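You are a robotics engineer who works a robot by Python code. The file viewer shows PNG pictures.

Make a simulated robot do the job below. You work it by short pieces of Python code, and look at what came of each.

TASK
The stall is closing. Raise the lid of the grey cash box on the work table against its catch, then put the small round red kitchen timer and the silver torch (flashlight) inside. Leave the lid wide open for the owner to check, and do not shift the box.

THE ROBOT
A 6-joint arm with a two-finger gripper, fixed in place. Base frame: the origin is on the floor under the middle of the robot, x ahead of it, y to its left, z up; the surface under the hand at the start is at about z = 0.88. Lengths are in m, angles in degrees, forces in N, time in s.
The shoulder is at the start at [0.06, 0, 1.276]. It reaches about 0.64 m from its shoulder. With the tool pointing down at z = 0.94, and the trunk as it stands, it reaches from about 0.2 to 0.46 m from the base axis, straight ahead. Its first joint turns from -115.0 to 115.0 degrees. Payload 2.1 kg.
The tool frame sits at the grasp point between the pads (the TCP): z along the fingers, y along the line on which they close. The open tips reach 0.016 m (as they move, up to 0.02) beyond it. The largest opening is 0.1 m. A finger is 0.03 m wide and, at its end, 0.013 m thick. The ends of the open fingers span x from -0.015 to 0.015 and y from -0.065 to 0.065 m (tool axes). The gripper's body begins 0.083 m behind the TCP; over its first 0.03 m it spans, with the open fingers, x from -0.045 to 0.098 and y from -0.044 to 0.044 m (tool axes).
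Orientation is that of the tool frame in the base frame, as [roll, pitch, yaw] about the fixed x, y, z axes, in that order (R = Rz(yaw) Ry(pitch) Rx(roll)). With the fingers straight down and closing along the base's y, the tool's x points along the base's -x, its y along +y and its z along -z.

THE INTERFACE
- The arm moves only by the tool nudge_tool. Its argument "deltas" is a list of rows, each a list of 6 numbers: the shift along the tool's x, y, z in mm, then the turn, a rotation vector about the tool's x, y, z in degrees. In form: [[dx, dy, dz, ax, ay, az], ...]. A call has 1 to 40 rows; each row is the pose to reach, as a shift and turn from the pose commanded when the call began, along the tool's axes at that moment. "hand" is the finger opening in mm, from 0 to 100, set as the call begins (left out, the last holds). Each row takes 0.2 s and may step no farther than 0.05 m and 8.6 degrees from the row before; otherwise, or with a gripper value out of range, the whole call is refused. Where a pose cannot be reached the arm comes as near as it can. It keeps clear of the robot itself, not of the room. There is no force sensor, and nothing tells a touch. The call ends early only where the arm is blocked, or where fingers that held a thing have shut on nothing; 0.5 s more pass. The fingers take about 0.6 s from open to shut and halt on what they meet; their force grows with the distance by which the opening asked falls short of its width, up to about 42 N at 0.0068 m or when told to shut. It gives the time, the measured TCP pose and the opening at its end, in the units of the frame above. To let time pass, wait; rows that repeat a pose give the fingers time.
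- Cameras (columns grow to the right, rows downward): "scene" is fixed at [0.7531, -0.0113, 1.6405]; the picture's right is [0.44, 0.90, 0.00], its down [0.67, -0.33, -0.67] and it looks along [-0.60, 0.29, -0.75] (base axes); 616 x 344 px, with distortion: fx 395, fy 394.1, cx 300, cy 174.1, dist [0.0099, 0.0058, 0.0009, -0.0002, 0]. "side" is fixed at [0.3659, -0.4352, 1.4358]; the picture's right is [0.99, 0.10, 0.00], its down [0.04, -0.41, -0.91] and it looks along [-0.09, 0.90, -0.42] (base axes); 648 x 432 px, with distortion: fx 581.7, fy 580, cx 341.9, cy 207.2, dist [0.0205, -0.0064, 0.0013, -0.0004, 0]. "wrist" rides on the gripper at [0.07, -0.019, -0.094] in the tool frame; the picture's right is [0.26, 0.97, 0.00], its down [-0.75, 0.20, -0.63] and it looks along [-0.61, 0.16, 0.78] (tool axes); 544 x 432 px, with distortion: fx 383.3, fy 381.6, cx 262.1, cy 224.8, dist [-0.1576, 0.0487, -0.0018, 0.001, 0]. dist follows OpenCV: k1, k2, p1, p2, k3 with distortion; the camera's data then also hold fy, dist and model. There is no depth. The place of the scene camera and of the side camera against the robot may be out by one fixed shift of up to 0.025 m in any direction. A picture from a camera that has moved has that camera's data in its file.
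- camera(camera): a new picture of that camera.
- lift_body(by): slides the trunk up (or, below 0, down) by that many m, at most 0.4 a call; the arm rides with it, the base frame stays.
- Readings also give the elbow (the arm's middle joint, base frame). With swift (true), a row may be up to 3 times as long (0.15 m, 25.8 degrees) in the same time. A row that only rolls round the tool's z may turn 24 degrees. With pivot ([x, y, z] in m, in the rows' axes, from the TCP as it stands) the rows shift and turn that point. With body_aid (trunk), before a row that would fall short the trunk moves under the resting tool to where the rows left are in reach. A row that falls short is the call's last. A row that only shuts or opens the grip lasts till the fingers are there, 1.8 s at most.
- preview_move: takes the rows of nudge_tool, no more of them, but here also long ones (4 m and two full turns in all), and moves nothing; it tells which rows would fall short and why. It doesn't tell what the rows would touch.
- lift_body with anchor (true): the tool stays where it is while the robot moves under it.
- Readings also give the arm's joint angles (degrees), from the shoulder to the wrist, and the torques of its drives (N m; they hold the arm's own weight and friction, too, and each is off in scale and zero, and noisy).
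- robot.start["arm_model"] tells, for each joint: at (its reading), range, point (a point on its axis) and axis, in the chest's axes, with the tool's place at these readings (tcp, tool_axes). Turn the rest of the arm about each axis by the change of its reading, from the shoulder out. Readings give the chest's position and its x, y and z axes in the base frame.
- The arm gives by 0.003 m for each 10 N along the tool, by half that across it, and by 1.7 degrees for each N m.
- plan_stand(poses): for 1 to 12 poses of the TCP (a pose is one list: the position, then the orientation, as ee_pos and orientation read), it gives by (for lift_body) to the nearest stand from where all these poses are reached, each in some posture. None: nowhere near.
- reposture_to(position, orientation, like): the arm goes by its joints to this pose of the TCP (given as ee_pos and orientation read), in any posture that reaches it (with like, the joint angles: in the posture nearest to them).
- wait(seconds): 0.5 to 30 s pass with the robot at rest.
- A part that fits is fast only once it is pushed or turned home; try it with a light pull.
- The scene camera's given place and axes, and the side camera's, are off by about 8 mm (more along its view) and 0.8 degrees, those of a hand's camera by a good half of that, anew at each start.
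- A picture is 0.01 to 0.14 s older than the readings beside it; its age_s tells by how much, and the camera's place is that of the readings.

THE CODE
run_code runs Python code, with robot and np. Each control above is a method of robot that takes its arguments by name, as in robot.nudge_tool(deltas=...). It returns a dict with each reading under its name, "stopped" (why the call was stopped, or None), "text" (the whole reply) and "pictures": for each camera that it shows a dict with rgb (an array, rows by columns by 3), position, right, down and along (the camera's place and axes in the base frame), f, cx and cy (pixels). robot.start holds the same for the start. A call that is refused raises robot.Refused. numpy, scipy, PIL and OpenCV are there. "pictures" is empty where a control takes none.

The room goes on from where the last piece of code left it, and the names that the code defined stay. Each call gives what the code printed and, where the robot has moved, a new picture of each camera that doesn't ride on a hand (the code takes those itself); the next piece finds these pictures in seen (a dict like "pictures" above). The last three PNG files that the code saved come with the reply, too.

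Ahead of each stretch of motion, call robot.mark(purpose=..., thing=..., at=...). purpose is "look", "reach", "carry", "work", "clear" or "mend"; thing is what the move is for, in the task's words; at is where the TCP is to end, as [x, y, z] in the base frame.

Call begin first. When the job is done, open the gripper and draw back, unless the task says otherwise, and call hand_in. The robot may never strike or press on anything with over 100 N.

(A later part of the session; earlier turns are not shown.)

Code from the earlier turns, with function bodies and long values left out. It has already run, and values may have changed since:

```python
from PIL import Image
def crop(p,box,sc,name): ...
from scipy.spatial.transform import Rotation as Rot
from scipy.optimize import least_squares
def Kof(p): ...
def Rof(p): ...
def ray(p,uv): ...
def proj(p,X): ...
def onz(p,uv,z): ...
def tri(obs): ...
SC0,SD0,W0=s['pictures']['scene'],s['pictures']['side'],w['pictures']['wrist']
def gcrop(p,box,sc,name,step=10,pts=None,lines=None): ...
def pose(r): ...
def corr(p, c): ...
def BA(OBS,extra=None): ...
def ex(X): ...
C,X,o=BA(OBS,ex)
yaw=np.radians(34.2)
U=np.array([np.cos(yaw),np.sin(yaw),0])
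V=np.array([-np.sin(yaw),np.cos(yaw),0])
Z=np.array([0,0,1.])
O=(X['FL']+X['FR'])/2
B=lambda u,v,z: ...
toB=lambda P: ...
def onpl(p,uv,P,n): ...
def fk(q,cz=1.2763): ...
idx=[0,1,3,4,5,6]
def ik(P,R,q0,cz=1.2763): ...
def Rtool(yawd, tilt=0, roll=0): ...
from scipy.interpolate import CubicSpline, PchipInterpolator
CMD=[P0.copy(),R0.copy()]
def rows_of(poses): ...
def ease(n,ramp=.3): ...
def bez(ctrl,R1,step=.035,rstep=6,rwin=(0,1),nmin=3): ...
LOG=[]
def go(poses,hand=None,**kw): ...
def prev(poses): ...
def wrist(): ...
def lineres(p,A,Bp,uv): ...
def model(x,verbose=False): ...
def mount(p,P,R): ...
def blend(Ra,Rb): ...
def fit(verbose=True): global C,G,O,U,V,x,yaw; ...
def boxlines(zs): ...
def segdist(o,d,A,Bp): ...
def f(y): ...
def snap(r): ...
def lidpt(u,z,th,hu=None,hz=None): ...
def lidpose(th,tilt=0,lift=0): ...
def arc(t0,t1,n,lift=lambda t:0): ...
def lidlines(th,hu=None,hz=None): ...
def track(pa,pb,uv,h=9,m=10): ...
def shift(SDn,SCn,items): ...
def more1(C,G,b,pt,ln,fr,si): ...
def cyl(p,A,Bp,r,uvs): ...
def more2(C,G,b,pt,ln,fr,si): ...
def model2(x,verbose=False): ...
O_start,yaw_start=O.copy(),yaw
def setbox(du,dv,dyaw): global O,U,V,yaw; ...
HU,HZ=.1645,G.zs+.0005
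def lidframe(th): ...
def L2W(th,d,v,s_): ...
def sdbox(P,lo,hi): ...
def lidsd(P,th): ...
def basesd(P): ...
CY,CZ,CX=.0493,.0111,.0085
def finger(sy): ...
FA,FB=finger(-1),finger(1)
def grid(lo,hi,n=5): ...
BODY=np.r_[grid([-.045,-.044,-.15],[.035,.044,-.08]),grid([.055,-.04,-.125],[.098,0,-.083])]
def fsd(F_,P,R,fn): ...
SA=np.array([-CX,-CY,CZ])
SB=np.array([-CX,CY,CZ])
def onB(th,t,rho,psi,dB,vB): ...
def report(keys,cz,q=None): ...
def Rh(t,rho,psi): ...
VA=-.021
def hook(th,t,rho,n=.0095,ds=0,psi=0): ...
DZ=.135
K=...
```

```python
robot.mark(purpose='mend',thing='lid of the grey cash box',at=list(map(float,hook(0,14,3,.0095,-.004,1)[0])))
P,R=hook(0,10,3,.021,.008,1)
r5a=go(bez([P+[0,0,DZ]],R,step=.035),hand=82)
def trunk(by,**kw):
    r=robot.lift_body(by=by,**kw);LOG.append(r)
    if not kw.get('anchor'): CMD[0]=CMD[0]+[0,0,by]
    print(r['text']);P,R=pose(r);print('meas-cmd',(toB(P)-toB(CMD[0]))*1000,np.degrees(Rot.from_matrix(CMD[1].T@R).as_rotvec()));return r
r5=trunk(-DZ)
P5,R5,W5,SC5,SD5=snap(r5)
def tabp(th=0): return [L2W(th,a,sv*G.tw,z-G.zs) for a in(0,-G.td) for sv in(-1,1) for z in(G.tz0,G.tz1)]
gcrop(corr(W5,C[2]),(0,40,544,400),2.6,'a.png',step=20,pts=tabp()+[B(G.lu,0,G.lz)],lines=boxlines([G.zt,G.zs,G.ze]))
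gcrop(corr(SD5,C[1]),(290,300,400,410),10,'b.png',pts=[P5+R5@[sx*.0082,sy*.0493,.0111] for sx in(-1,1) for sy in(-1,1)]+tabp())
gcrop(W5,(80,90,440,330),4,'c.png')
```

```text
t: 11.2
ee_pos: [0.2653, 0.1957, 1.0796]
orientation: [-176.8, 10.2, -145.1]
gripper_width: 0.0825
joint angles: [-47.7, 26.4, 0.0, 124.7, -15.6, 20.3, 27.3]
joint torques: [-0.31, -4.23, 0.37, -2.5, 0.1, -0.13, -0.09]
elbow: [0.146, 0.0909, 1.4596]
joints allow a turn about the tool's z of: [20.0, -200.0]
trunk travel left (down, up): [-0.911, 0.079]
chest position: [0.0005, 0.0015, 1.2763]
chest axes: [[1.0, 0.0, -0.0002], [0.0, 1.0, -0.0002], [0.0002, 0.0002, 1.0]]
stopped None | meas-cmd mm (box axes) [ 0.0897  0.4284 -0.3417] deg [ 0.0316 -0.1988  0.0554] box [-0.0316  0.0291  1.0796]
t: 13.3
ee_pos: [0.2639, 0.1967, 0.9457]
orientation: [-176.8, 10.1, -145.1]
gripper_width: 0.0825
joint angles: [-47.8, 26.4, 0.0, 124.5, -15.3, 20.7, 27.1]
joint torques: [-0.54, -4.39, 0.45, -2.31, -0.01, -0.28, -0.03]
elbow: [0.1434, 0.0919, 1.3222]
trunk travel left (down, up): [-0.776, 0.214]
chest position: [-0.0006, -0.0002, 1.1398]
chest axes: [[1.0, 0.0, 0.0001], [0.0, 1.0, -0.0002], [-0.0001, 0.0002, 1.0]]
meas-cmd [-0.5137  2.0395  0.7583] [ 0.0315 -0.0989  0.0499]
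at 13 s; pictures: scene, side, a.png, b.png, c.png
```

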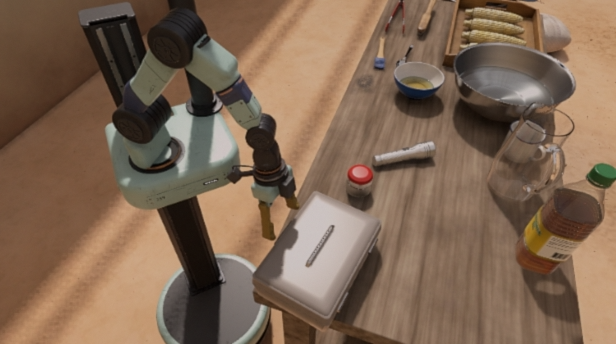

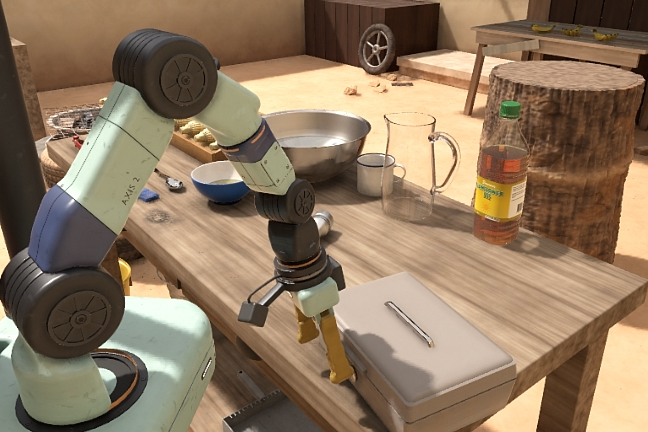

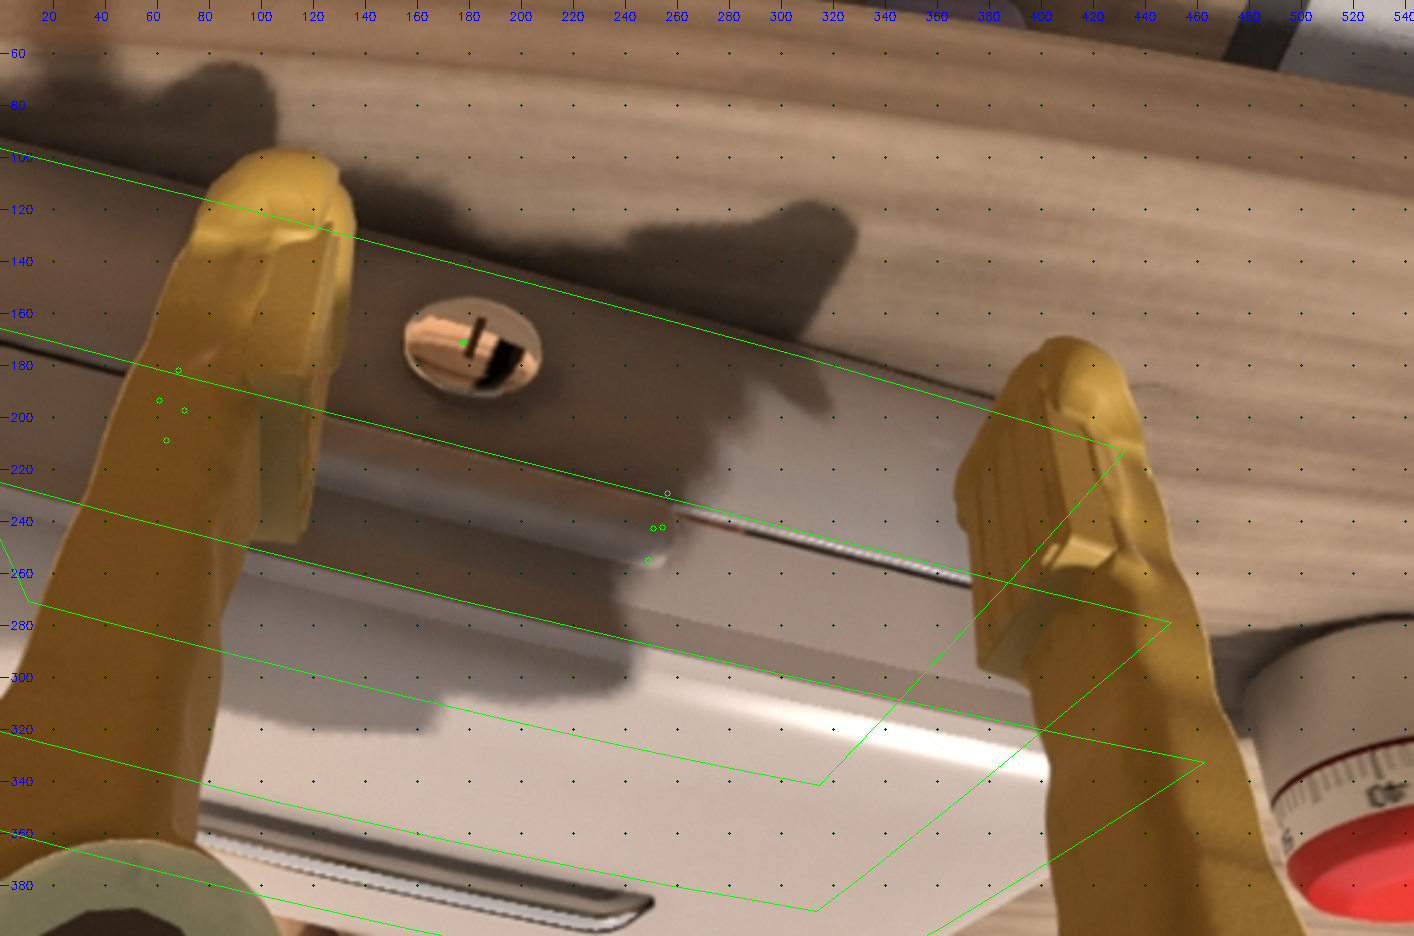

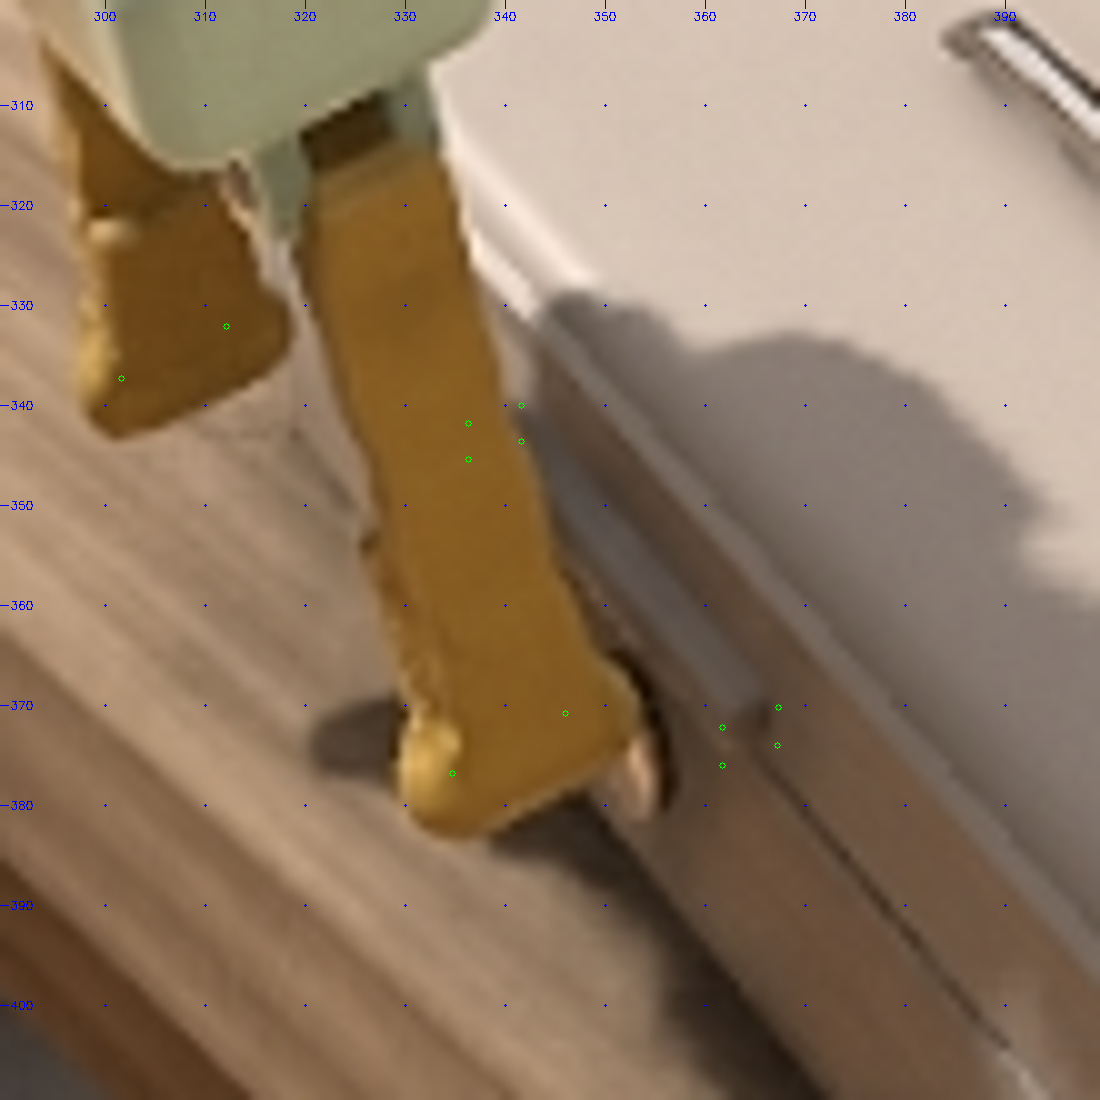

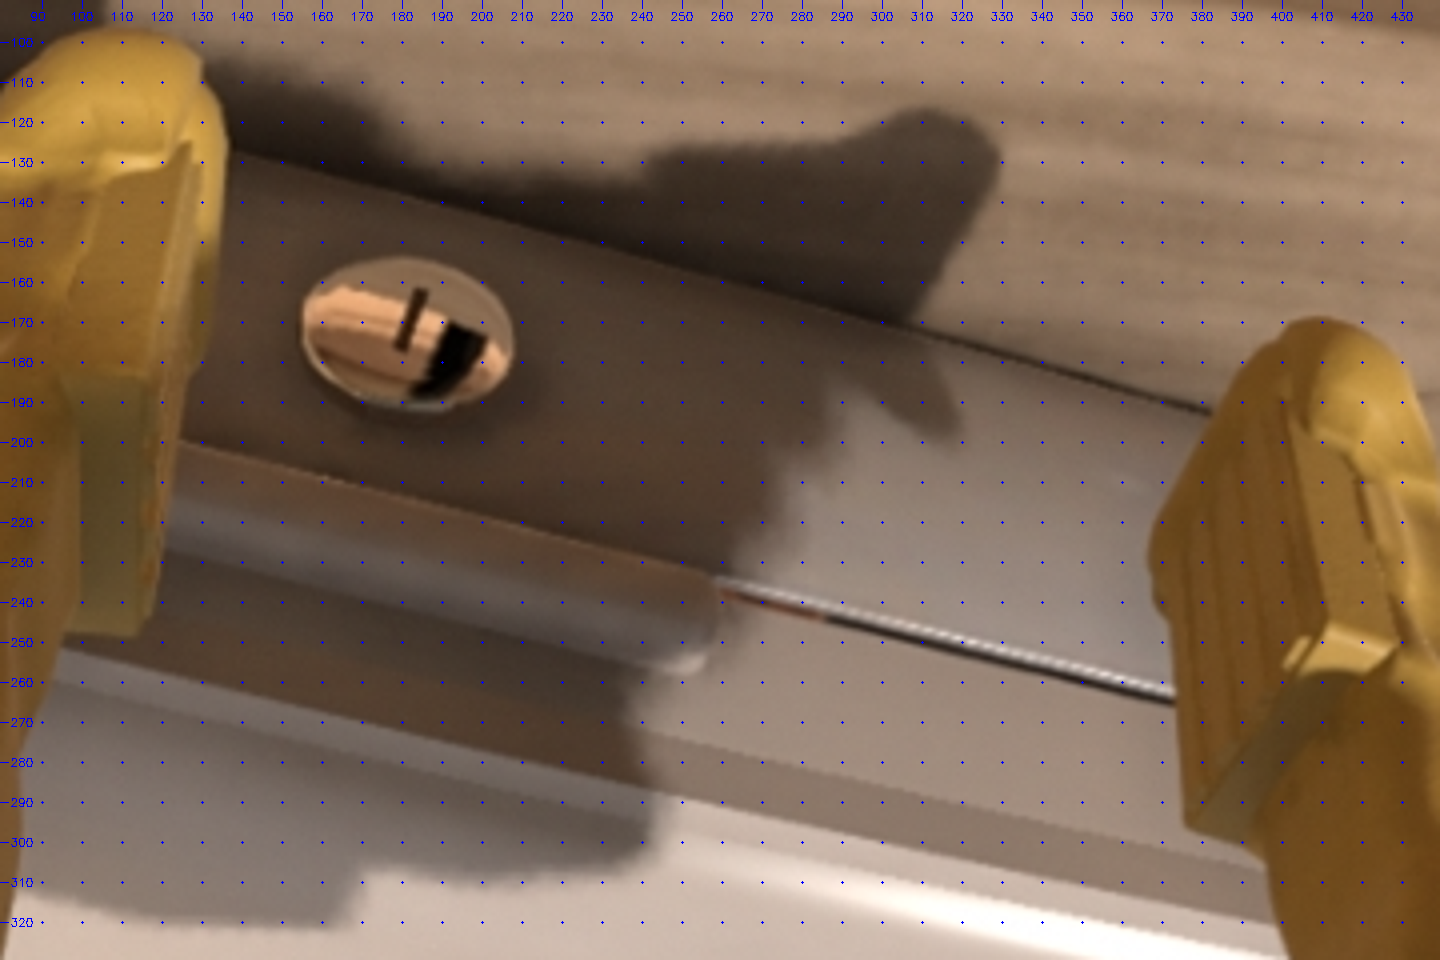

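```python
K=[(0,hook(0,10.5,3,.020,.003,1)),(0,hook(0,12,3,.017,-.003,1)),(0,hook(0,14,3,.012,-.004,1)),(0,hook(0,15,3,.0092,-.002,1))]
report(K,1.1413)
r6=go([k[1] for k in K])
def snapc(r):
    Pm,Rm=pose(r);P=.7*CMD[0]+.3*Pm;R=blend(CMD[1],Rm)
    return P,R,mount(wrist(),P,R),robot.camera(camera='scene')['pictures']['scene'],robot.camera(camera='side')['pictures']['side']
P6,R6,W6,SC6,SD6=snapc(r6)
gcrop(corr(W6,C[2]),(0,40,544,400),2.6,'a.png',step=20,pts=tabp()+[B(G.lu,0,G.lz)],lines=boxlines([G.zt,G.zs,G.ze]))
gcrop(corr(SD6,C[1]),(320,330,390,400),15,'b.png',pts=[P6+R6@[sx*.0082,sy*.0493,.0111] for sx in(-1,1) for sy in(-1,1)]+tabp())
IT=[('FRseam',1,(406,421),.931),('FRtop',1,(404,403),.957),('BR',1,(508,364),.957),('hinge',0,(366,250),.931),('BLs',0,(374,221),.957)]
shift(SD6,SC6,IT)
```

```text
0.0 [-31.  29. 940.] A [-20. -21.   3.] B [-21.  77.  -3.] gapA 5.9 gapB 14.4 body 66 base 13.7 [-48.  28. 125. -17.  19.  29.] 0.0
  0.0 [-28.  29. 934.] A [-17. -21.  -3.] B [-18.  77.  -9.] gapA 6.4 gapB 13.1 body 60 base 10.5 [-48.  29. 126. -23.  15.  35.] 0.0
  0.0 [-23.  29. 932.] A [-12. -21.  -4.] B [-12.  77. -10.] gapA 4.3 gapB 9.2 body 58 base 5.5 [-48.  29. 127. -30.  13.  42.] 0.0
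  0.0 [-20.  29. 934.] A [ -9. -21.  -2.] B [-10.  77.  -8.] gapA 1.3 gapB 5.7 body 59 base 2.7 [-48.  29. 127. -33.  12.  45.] 0.0
t: 14.4
ee_pos: [0.2751, 0.2015, 0.9326]
orientation: [-177.3, 15.0, -145.2]
gripper_width: 0.0825
joint angles: [-47.6, 28.8, 0.0, 127.2, -31.1, 11.6, 43.0]
joint torques: [-0.36, -4.88, 0.31, -2.08, 0.04, -0.33, -0.07]
elbow: [0.1512, 0.0966, 1.3202]
joints allow a turn about the tool's z of: [130.0, -220.0]
trunk travel left (down, up): [-0.776, 0.214]
chest position: [-0.0006, -0.0001, 1.1399]
chest axes: [[1.0, 0.0, 0.0001], [0.0, 1.0, -0.0003], [-0.0001, 0.0003, 1.0]]
stopped None | meas-cmd mm (box axes) [ 0.2059 -0.2293 -1.3833] deg [-0.5253  0.006   0.1591] box [-0.0202  0.0284  0.9326]
FRseam [10.    -5.375] 0.3 [14.7457  1.4981  0.    ]
FRtop [ 3.875 -2.125] 0.52 [5.6862 0.7303 0.    ]
BR [ 3.5 -1.5] 0.62 [5.7435 0.1255 0.    ]
hinge [3.  1.5] 0.99 [ 6.709  -0.1422  0.    ]
BLs [3.    1.625] 0.95 [ 7.033  -0.6796  0.    ]
at 14 s; pictures: scene, side, a.png, b.png
```

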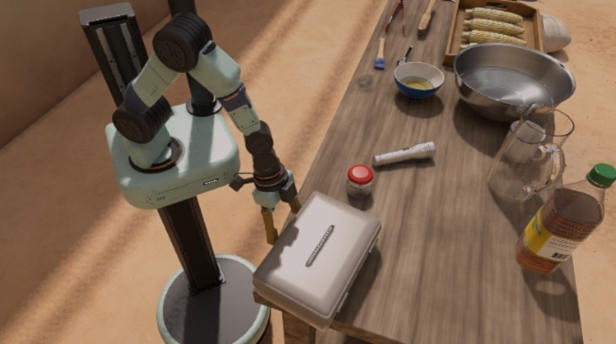

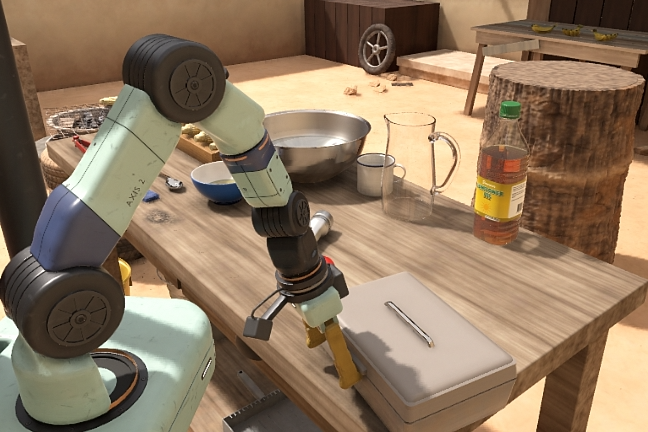

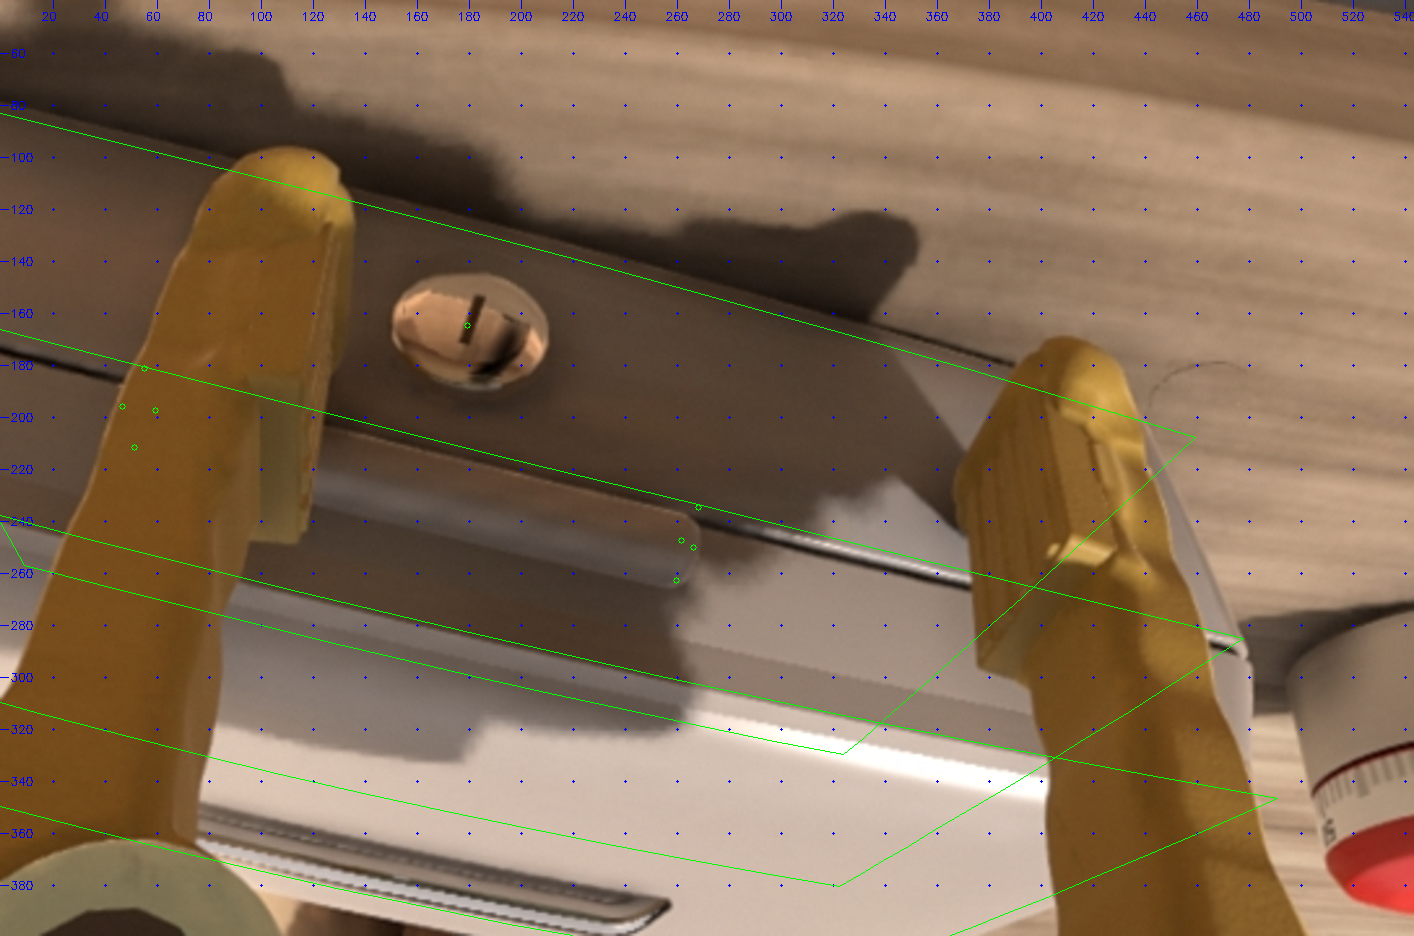

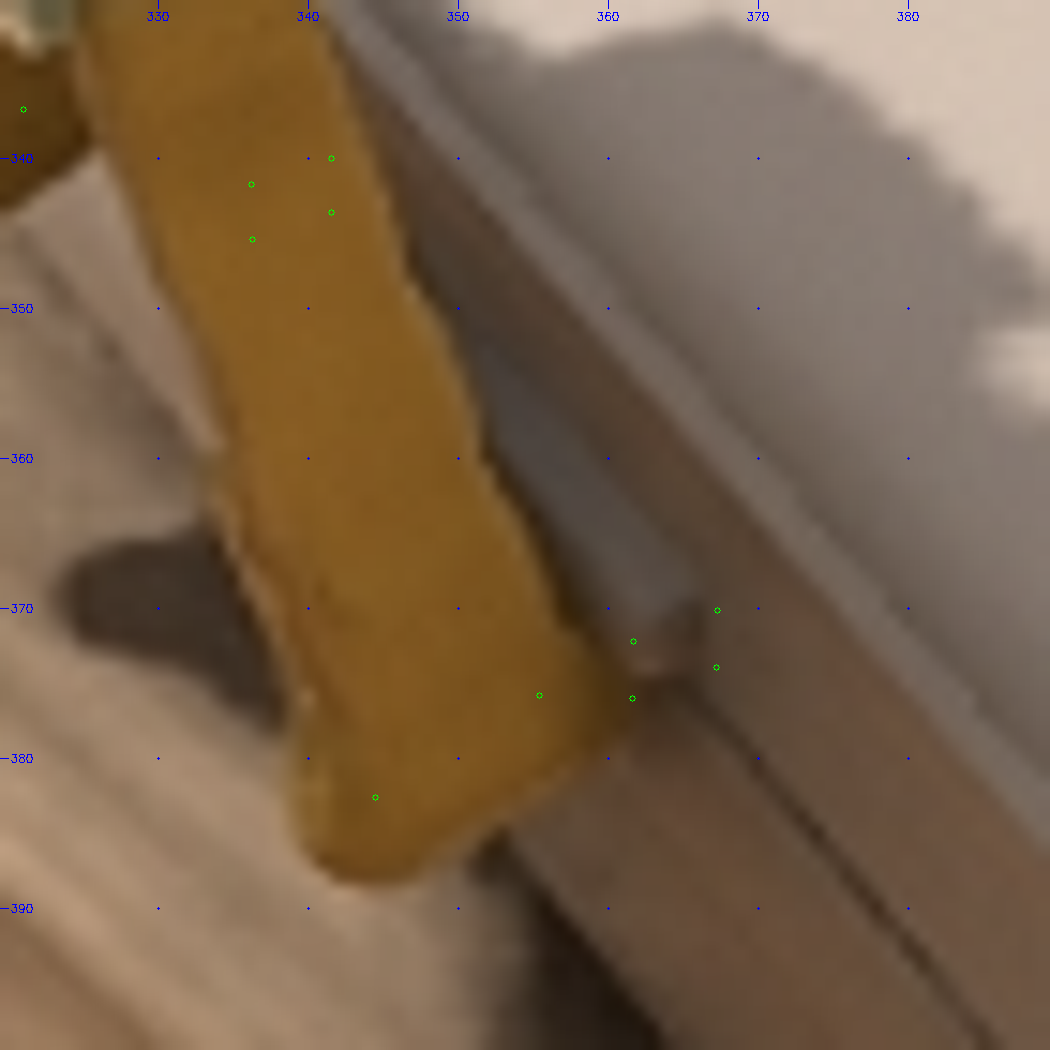

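```python
rhof=PchipInterpolator([0,5,20,35,48],[3,4,14,21,23]);psif=lambda t:max(0,1-t/8);tf=PchipInterpolator([0,35,48],[15,15,17])
robot.mark(purpose='work',thing='lid of the grey cash box',at=list(map(float,B(.2,.04,1.075))))
K=[(t,hook(t,float(tf(t)),float(rhof(t)),.0092,0,psif(t))) for t in(.3,1.5,3,5,7.5,11,15,19,22,24)]
r7=go([k[1] for k in K])
P7,R7,W7,SC7,SD7=snapc(r7)
gcrop(corr(W7,C[2]),(0,40,544,400),2.6,'a.png',step=20,pts=tabp(24)+[B(G.lu,0,G.lz)],lines=boxlines([G.zs])+lidlines(24))
gcrop(corr(SD7,C[1]),(290,230,525,432),5.5,'b.png',pts=[P7+R7@[sx*.0082,sy*.0493,.0111] for sx in(-1,1) for sy in(-1,1)]+tabp(24),lines=boxlines([G.zs])+lidlines(24))
gcrop(corr(SC7,C[0]),(240,160,400,340),6,'c.png',lines=boxlines([G.zs])+lidlines(24))
```

```text
t: 16.7
ee_pos: [0.288, 0.2122, 0.9964]
orientation: [-164.2, 15.0, -146.3]
gripper_width: 0.0825
joint angles: [-57.1, 24.1, 0.0, 113.2, -32.9, 40.0, 50.4]
joint torques: [-0.8, -5.24, 0.34, -3.39, -0.45, -0.28, -0.15]
elbow: [0.1228, 0.0985, 1.3265]
joints allow a turn about the tool's z of: [120.0, -220.0]
trunk travel left (down, up): [-0.776, 0.214]
chest position: [-0.0006, -0.0003, 1.1399]
chest axes: [[1.0, 0.0, 0.0001], [0.0, 1.0, 0.0], [-0.0001, 0.0, 1.0]]
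stopped None | meas-cmd mm (box axes) [-1.7162  0.6681  0.7151] deg [-0.3706  0.0612  0.2131] box [-0.0036  0.0301  0.9964]
at 17 s; pictures: scene, side, a.png, b.png, c.png
```

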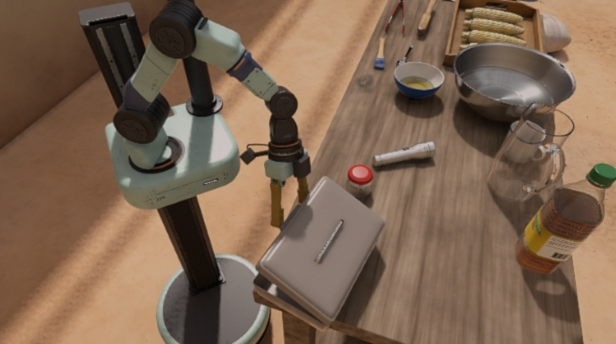

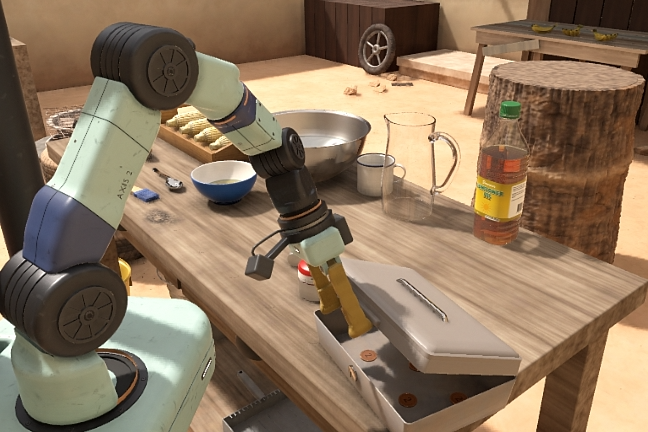

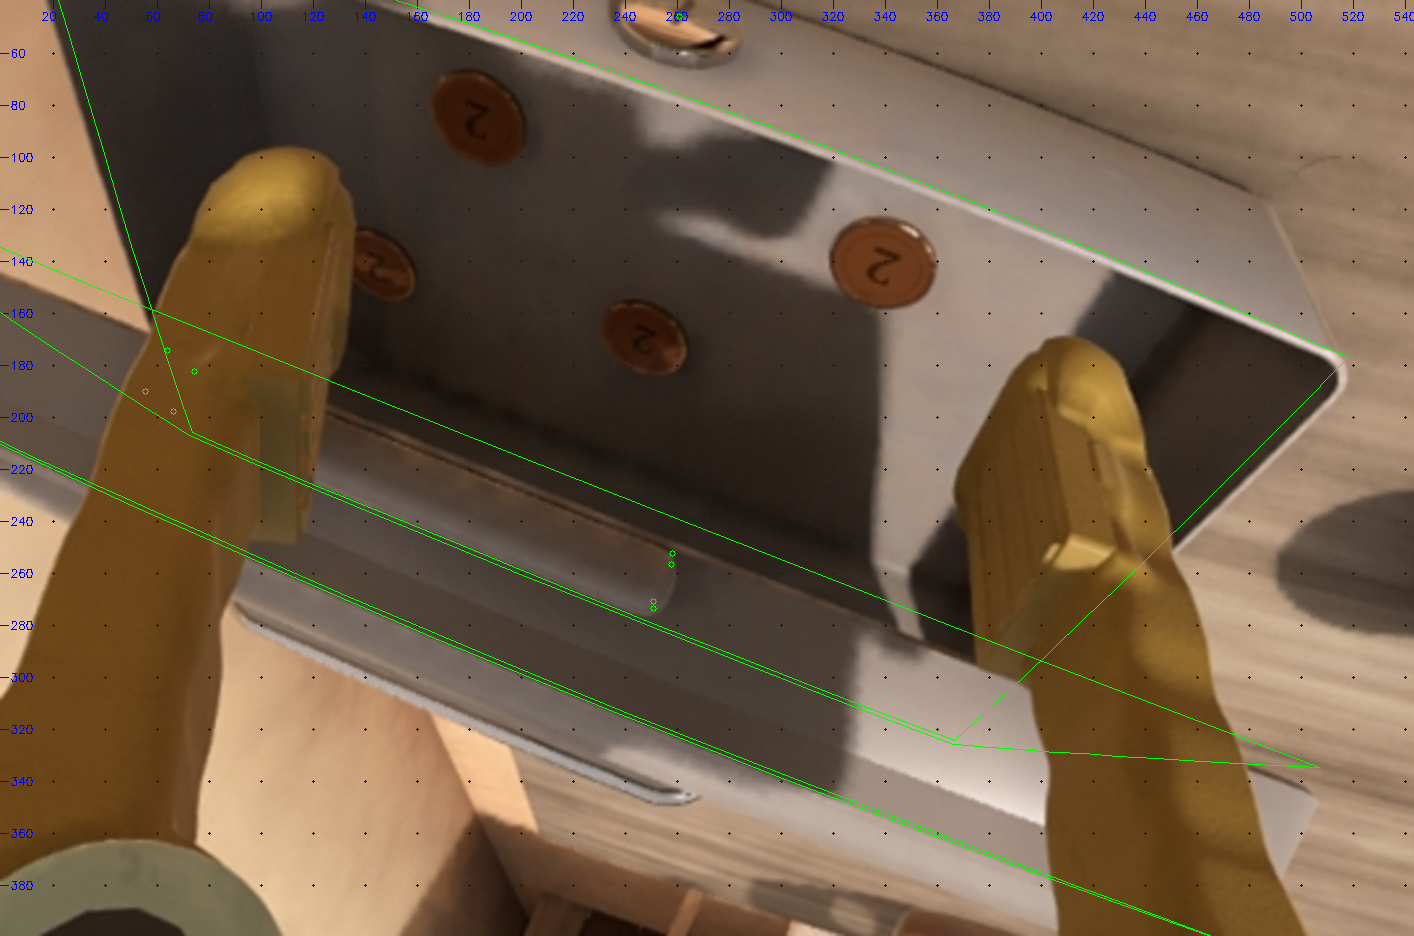

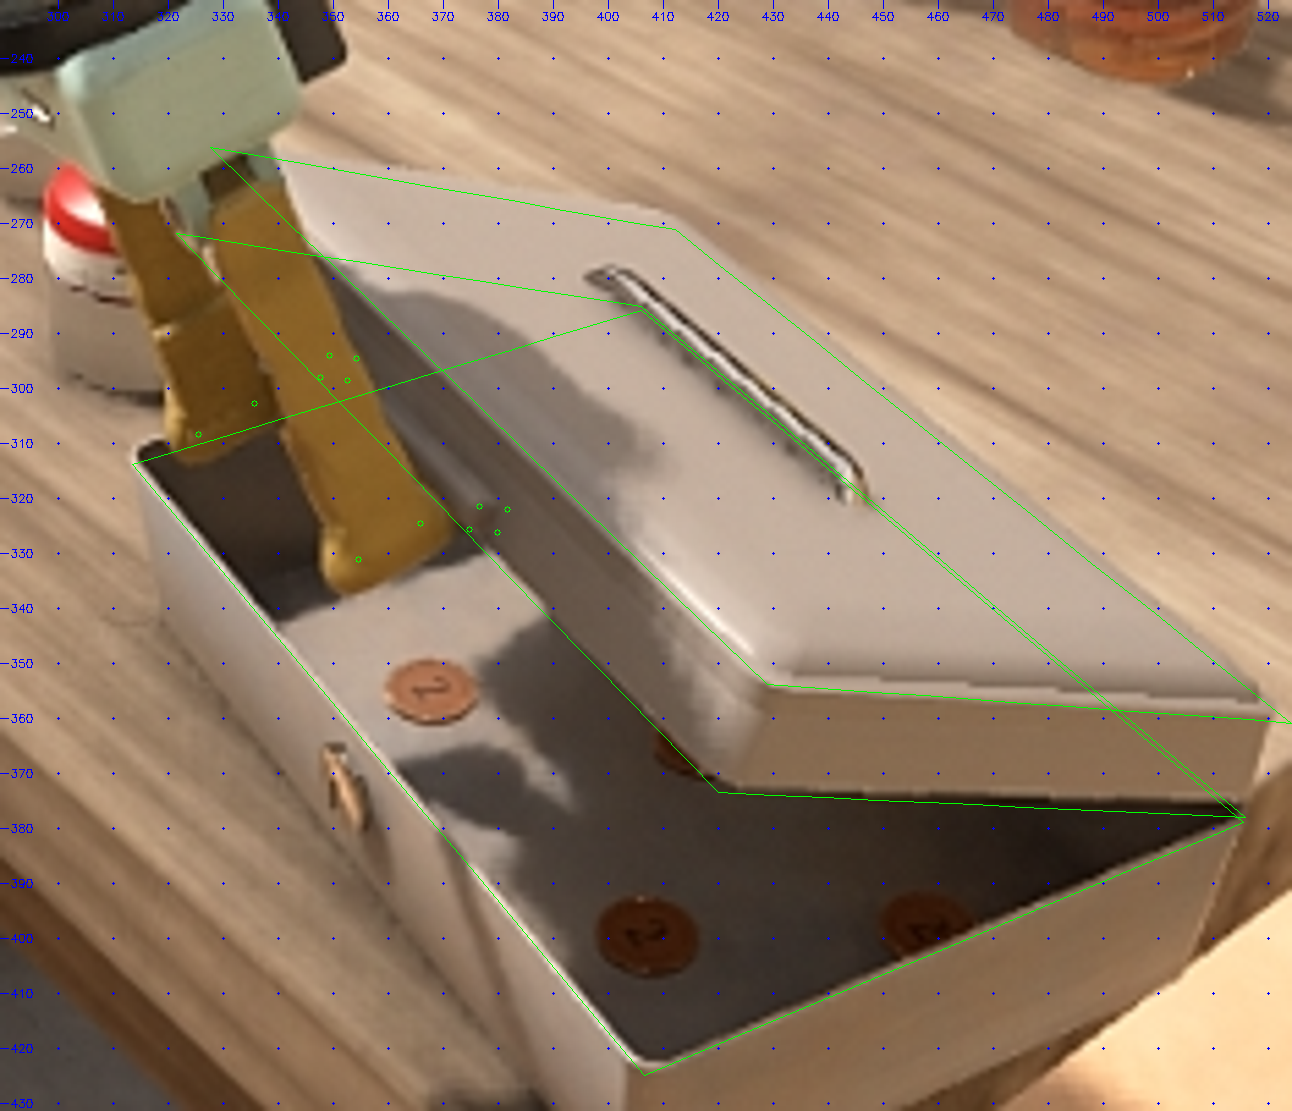

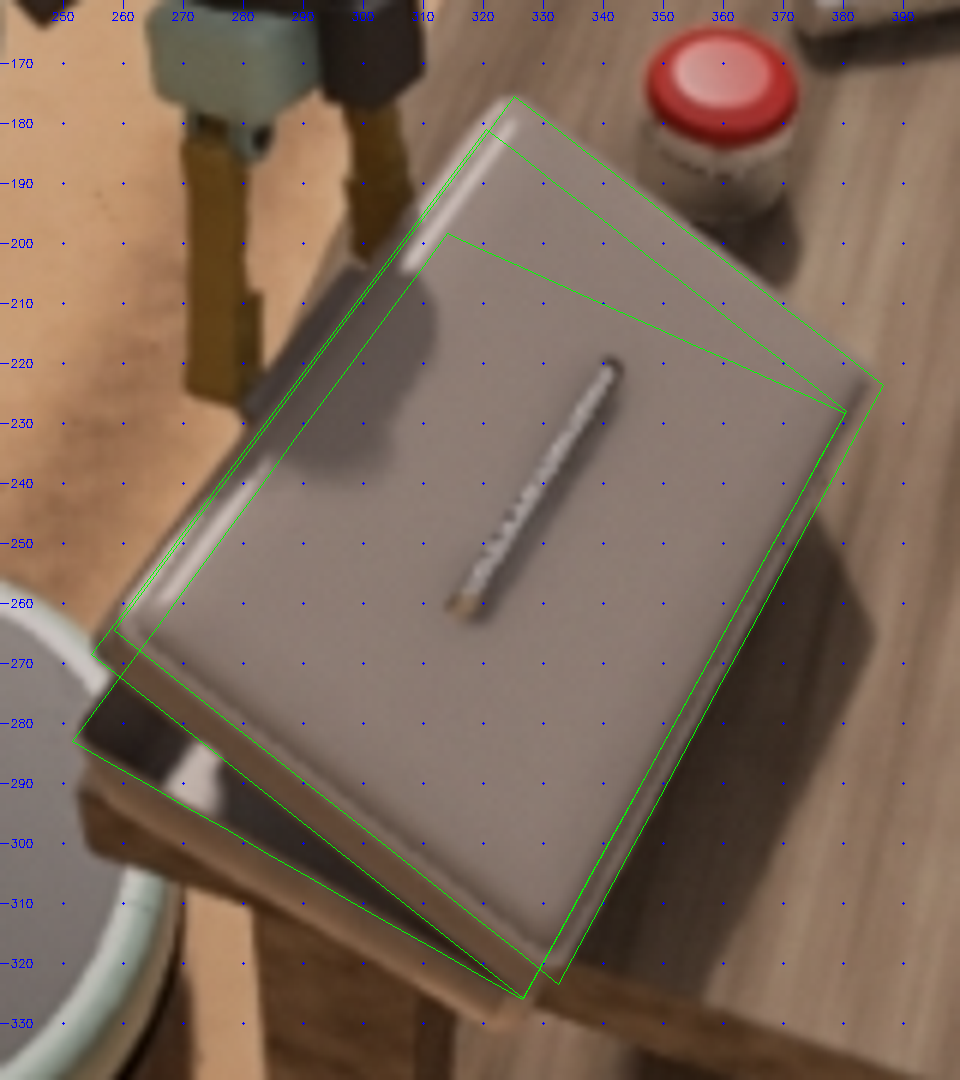

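```python
def pair(pa,pb,box,sc_,name,step=5):
    gcrop(pa,box,sc_,'t1.png',step);gcrop(pb,box,sc_,'t2.png',step)
    im=np.hstack([np.array(Image.open('t1.png')),np.array(Image.open('t2.png'))])
    import os;os.remove('t1.png');os.remove('t2.png');Image.fromarray(im).save(name)
pair(SD6,SD7,(480,345,530,400),14,'a.png')
gcrop(SD7,(405,340,455,385),16,'b.png',5)
pair(SC6,SC7,(305,280,360,335),13,'c.png')
print(G.zs,G.hu,G.D,HU,HZ)
```

```text
0.9303486421639305 0.16592432183154882 0.16263320764948555 0.1645 0.9308486421639305
at 17 s; pictures: a.png, b.png, c.png
```

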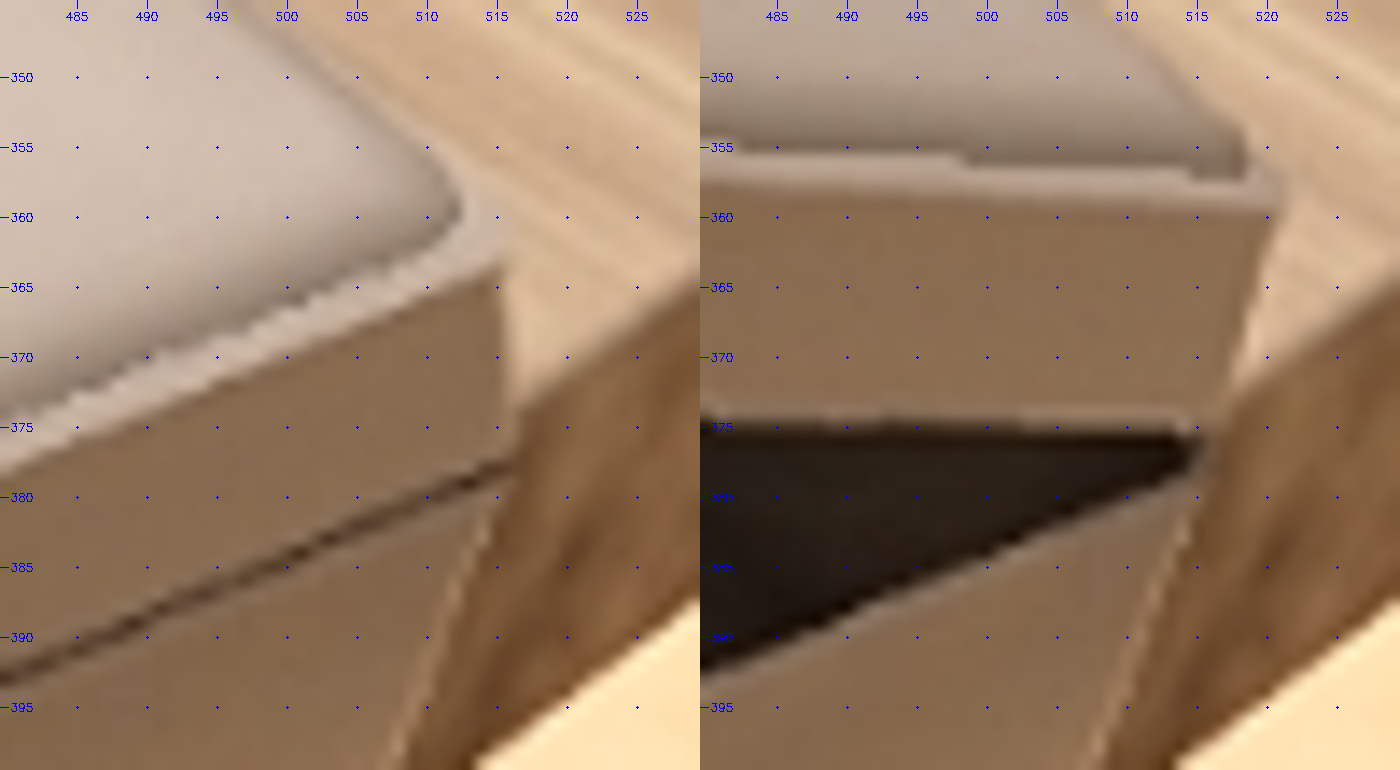

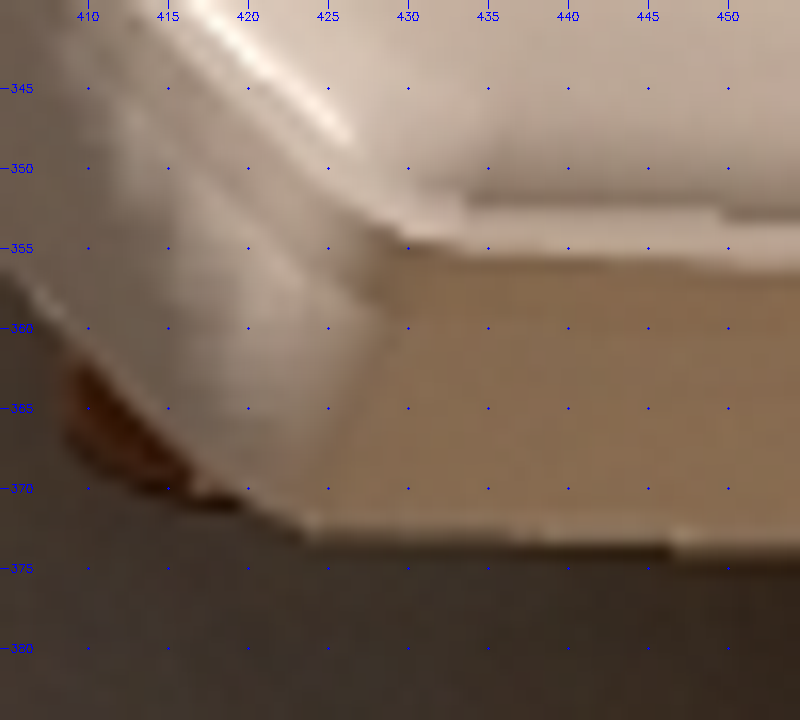

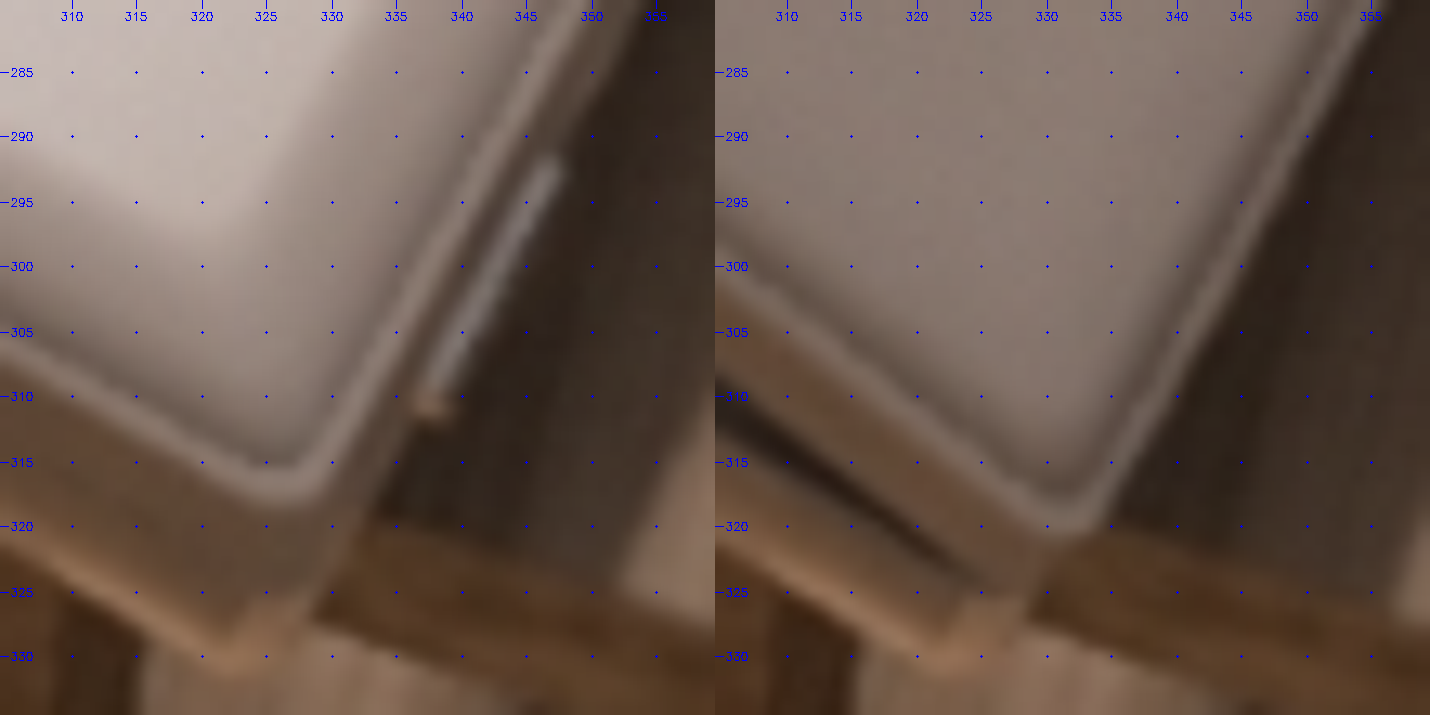

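```python
sd=corr(SD0,C[1]);q2=lambda uv:toB(onpl(sd,uv,B(0,-G.Wh,0),V))[[0,2]]
a0=[q2(u) for u in[(515.3,363),(516.2,377),(480,378),(480,392.5)]];a1=[q2(u) for u in[(520.8,359.3),(516.4,375.3),(480,357.3),(480,374.5),(435,355.4),(425,373.2)]]
print(np.array(a0))
def f(y):
    back=[np.array(lidpt(*p,-y[2],y[0],y[1])) for p in a1]
    return 1000*np.r_[back[0]-a0[0],back[1]-a0[1],back[2][1]-a0[2][1],back[3][1]-a0[3][1],back[4][1]-a0[2][1],back[5][1]-a0[3][1]]
o=least_squares(f,[HU,HZ,24],x_scale=[.001,.001,1]);print(o.x,o.fun.round(2))
w7=corr(W7,C[2])
for nm,uv in[('rim',(200,228)),('rim',(300,267)),('rim',(380,298)),('top',(330,329)),('top',(400,357)),('tabroot',(125,227))]:
    o_,d_=ray(w7,uv);ol,M=lidframe(24);P=onpl(w7,uv,ol,M[:,0]);print(nm,(P-ol)@M*1000,'dir',d_@M)
```

```text
[[0.158  0.9569]
 [0.1632 0.9331]
 [0.1029 0.9558]
 [0.1057 0.9326]]
[ 0.1695  0.9358 23.0336] [-0.41 -0.62  0.41  0.21  0.26  0.36 -0.27  0.06]
rim [-0.     13.2411  4.4436] dir [ 0.9665 -0.2012 -0.1596]
rim [-0.     48.1967  4.277 ] dir [ 0.9835  0.0762 -0.1638]
rim [-0.     76.1001  4.263 ] dir [ 0.9444  0.2886 -0.1574]
top [-0.     64.0293 19.3368] dir [ 0.9784  0.2024 -0.0425]
top [ 0.     88.4319 19.8219] dir [ 0.9258  0.3762 -0.0366]
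tabroot [ -0.     -10.0944  13.5608] dir [ 0.9256 -0.3692 -0.0839]
at 17 s; pictures: none, as the robot has not moved
```

```python
HU,HZ=.168,.9335
def lidsd(P,th):
    o,M=lidframe(th);Q=(P-o)@M;H=.030;s0=.0025
    return np.min([sdbox(Q,[0,-G.Wh,s0],[.004,G.Wh,H]),sdbox(Q,[0,-G.Wh,H-.007],[G.D,G.Wh,H]),sdbox(Q,[0,G.Wh-.004,s0],[G.D,G.Wh,H]),sdbox(Q,[0,-G.Wh,s0],[G.D,-G.Wh+.004,H]),
       sdbox(Q,[-G.td,-G.tw,G.tz0-G.zs+.001],[0,G.tw,G.tz1-G.zs+.001]),sdbox(Q,[G.D/2-.004,-.056,H],[G.D/2+.004,.056,H+.014])],axis=0)
def onA(th,t,rho,psi,dA,vA):
    R=Rh(t,rho,psi);s_=.1;CA=np.array([0,-CY,CZ])
    for i in range(60):
        P=L2W(th,dA,vA,s_)-R@CA;g=fsd(FA,P,R,lambda Q:lidsd(Q,th))
        if g<.0002:break
        s_-=g
    return P,R
K=[(23.5,tuple(CMD))]+[(t,hook(t,float(tf(t)),float(rhof(t)),.0086)) for t in(26,30,35,41,47)]
K+=[(a[0],onB(*a)) for a in[(50.5,20,24.5,0,.021,.07),(53,22,25,2,.0165,.07),(55,24,25,8,.015,.07),(57,25,25,15,.015,.07),(59,26,25,22.5,.015,.07),(61,27,24.5,30,.016,.07),(63,27.5,23,37.5,.018,.07),(65,28,19,44,.022,.07),(67,28,13.5,49,.027,.07),(70,28,7,53,.034,.07),(74,28,1,56,.041,.07),(79,28,-4,58,.046,.07)]]
K+=[(a[0],onA(*a)) for a in[(92,28.5,-8,60,.025,.024),(96,30,-11,62,.022,.026),(101,32,-13,63,.019,.028),(106,34,-15,64,.016,.028),(111,36.5,-17,65,.014,.028),(116,39,-19,66,.012,.028),(121,41,-21,66,.012,.028)]]
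report(K,1.1413)
def steps(poses):
    a=[tuple(CMD)]+list(poses);print([(round(1000*np.linalg.norm(a[i+1][0]-a[i][0])),round(float(np.degrees(Rot.from_matrix(a[i][1].T@a[i+1][1]).magnitude())),1)) for i in range(len(poses))])
steps([k[1] for k in K[1:]])
```

```text
23.5 [ -2.  29. 996.] A [ -8. -21.   0.] B [  9.  74. -21.] gapA 0.5 gapB 5.6 body 44 base 33.2 [-57.  25. 112. -33.  41.  51.] 0.0
 26.0 [   1.   29. 1002.] A [ -9. -21.  -0.] B [ 11.  73. -22.] gapA 0.8 gapB 6.2 body 43 base 38.4 [-58.  25. 111. -33.  43.  50.] 0.0
 30.0 [   7.   29. 1011.] A [ -9. -21.  -0.] B [ 14.  72. -23.] gapA 0.8 gapB 6.0 body 41 base 46.2 [-59.  26. 107. -33.  47.  50.] 0.0
 35.0 [  15.   29. 1023.] A [ -9. -21.  -0.] B [ 18.  71. -23.] gapA 0.8 gapB 5.6 body 40 base 56.7 [-59.  27. 102. -33.  52.  48.] 0.0
 41.0 [  27.   29. 1036.] A [ -9. -21.  -0.] B [ 23.  70. -21.] gapA 0.8 gapB 5.0 body 40 base 69.5 [-59.  28.  96. -33.  56.  46.] 0.0
 47.0 [  40.   29. 1049.] A [ -9. -21.  -0.] B [ 26.  70. -17.] gapA 0.8 gapB 4.2 body 42 base 81.8 [-58.  29.  91. -33.  59.  45.] 0.0
 50.5 [  48.   30. 1066.] A [-18. -20.   6.] B [21. 70. -7.] gapA 3.1 gapB 0.2 body 54 base 97.7 [-60.  28.  89. -35.  61.  47.] 0.0
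 53.0 [  53.   30. 1076.] A [-23. -19.  10.] B [16. 70. -4.] gapA 8.4 gapB 0.2 body 60 base 106.9 [-60.  27.  89. -38.  61.  47.] 0.0
 55.0 [  60.   29. 1083.] A [-24. -18.  17.] B [15. 70. -3.] gapA 9.6 gapB 0.0 body 64 base 111.8 [-61.  25.  93. -42.  57.  46.] 0.0
 57.0 [  69.   29. 1088.] A [-23. -16.  26.] B [15. 70. -2.] gapA 10.3 gapB -0.0 body 66 base 115.1 [-61.  24.  95. -46.  54.  43.] 0.0
 59.0 [  78.   30. 1093.] A [-24. -13.  36.] B [15. 70. -2.] gapA 11.9 gapB 0.0 body 68 base 118.4 [-60.  23.  97. -50.  50.  40.] 0.0
 61.0 [  88.   31. 1097.] A [-23.  -8.  45.] B [16. 70. -1.] gapA 16.7 gapB 0.0 body 69 base 120.7 [-60.  22.  99. -54.  46.  36.] 0.0
 63.0 [  99.   32. 1100.] A [-21.  -2.  54.] B [18. 70. -1.] gapA 16.8 gapB 0.0 body 68 base 122.2 [-58.  21. 100. -56.  41.  29.] 0.0
 65.0 [ 111.   33. 1099.] A [-13.   3.  62.] B [22. 70. -1.] gapA 17.4 gapB 0.0 body 66 base 121.6 [-54.  22.  98. -50.  35.  15.] 0.0
 67.0 [ 124.   34. 1095.] A [-2.  7. 69.] B [27. 70. -1.] gapA 20.2 gapB 0.1 body 64 base 119.7 [-50.  25.  91. -35.  34.  -7.] 0.0
 70.0 [ 139.   35. 1088.] A [11. 11. 75.] B [34. 70. -1.] gapA 21.1 gapB 0.0 body 56 base 116.4 [-46.  31.  80. -17.  39. -29.] 0.0
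 74.0 [ 155.   35. 1082.] A [22. 15. 78.] B [41. 70. -1.] gapA 21.1 gapB 0.2 body 46 base 113.0 [-43.  39.  64.  -7.  49. -44.] 0.0
 79.0 [ 171.   36. 1077.] A [28. 18. 81.] B [46. 70. -0.] gapA 21.5 gapB 0.0 body 38 base 111.5 [-41.  53.  38.  -1.  64. -51.] 0.0
 92.0 [ 184.   48. 1071.] A [23. 31. 62.] B [ 54.  80. -18.] gapA 0.0 gapB 25.6 body 40 base 107.3 [-41.  65.  16.   1.  75. -54.] 8.8
 96.0 [ 193.   48. 1070.] A [20. 34. 62.] B [ 55.  79. -19.] gapA 0.0 gapB 28.6 body 40 base 107.7 [-40.  65.  16.   3.  74. -57.] 16.6
101.0 [ 206.   49. 1066.] A [16. 36. 63.] B [ 59.  79. -15.] gapA -0.0 gapB 30.1 body 38 base 103.5 [-40.  66.  16.   4.  70. -59.] 23.6
106.0 [ 219.   48. 1061.] A [13. 36. 64.] B [ 62.  77. -11.] gapA 0.2 gapB 27.3 body 37 base 99.0 [-39.  68.  16.   5.  67. -61.] 30.2
111.0 [ 233.   47. 1052.] A [11. 36. 65.] B [68. 76. -5.] gapA 0.0 gapB 21.3 body 34 base 93.1 [-39.  69.  16.   6.  64. -63.] 35.6
116.0 [ 246.   45. 1042.] A [ 9. 36. 68.] B [72. 74.  3.] gapA 0.0 gapB 13.2 body 29 base 87.9 [-38.  71.  16.   7.  60. -65.] 41.6
121.0 [ 262.   45. 1027.] A [ 9. 36. 75.] B [78. 73. 15.] gapA 0.0 gapB 1.1 body 20 base 83.6 [-38.  74.  16.   8.  55. -67.] 49.2
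[(7, 1.1), (11, 2.0), (14, 1.7), (18, 1.4), (18, 1.4), (19, 3.5), (11, 2.9), (10, 6.3), (10, 7.1), (11, 7.6), (11, 7.6), (11, 7.6), (13, 7.5), (13, 7.4), (16, 7.6), (17, 6.7), (17, 5.4), (18, 4.1), (9, 2.7), (14, 1.4), (14, 1.4), (16, 1.5), (17, 1.5), (21, 0.8)]
at 17 s; pictures: none, as the robot has not moved
```

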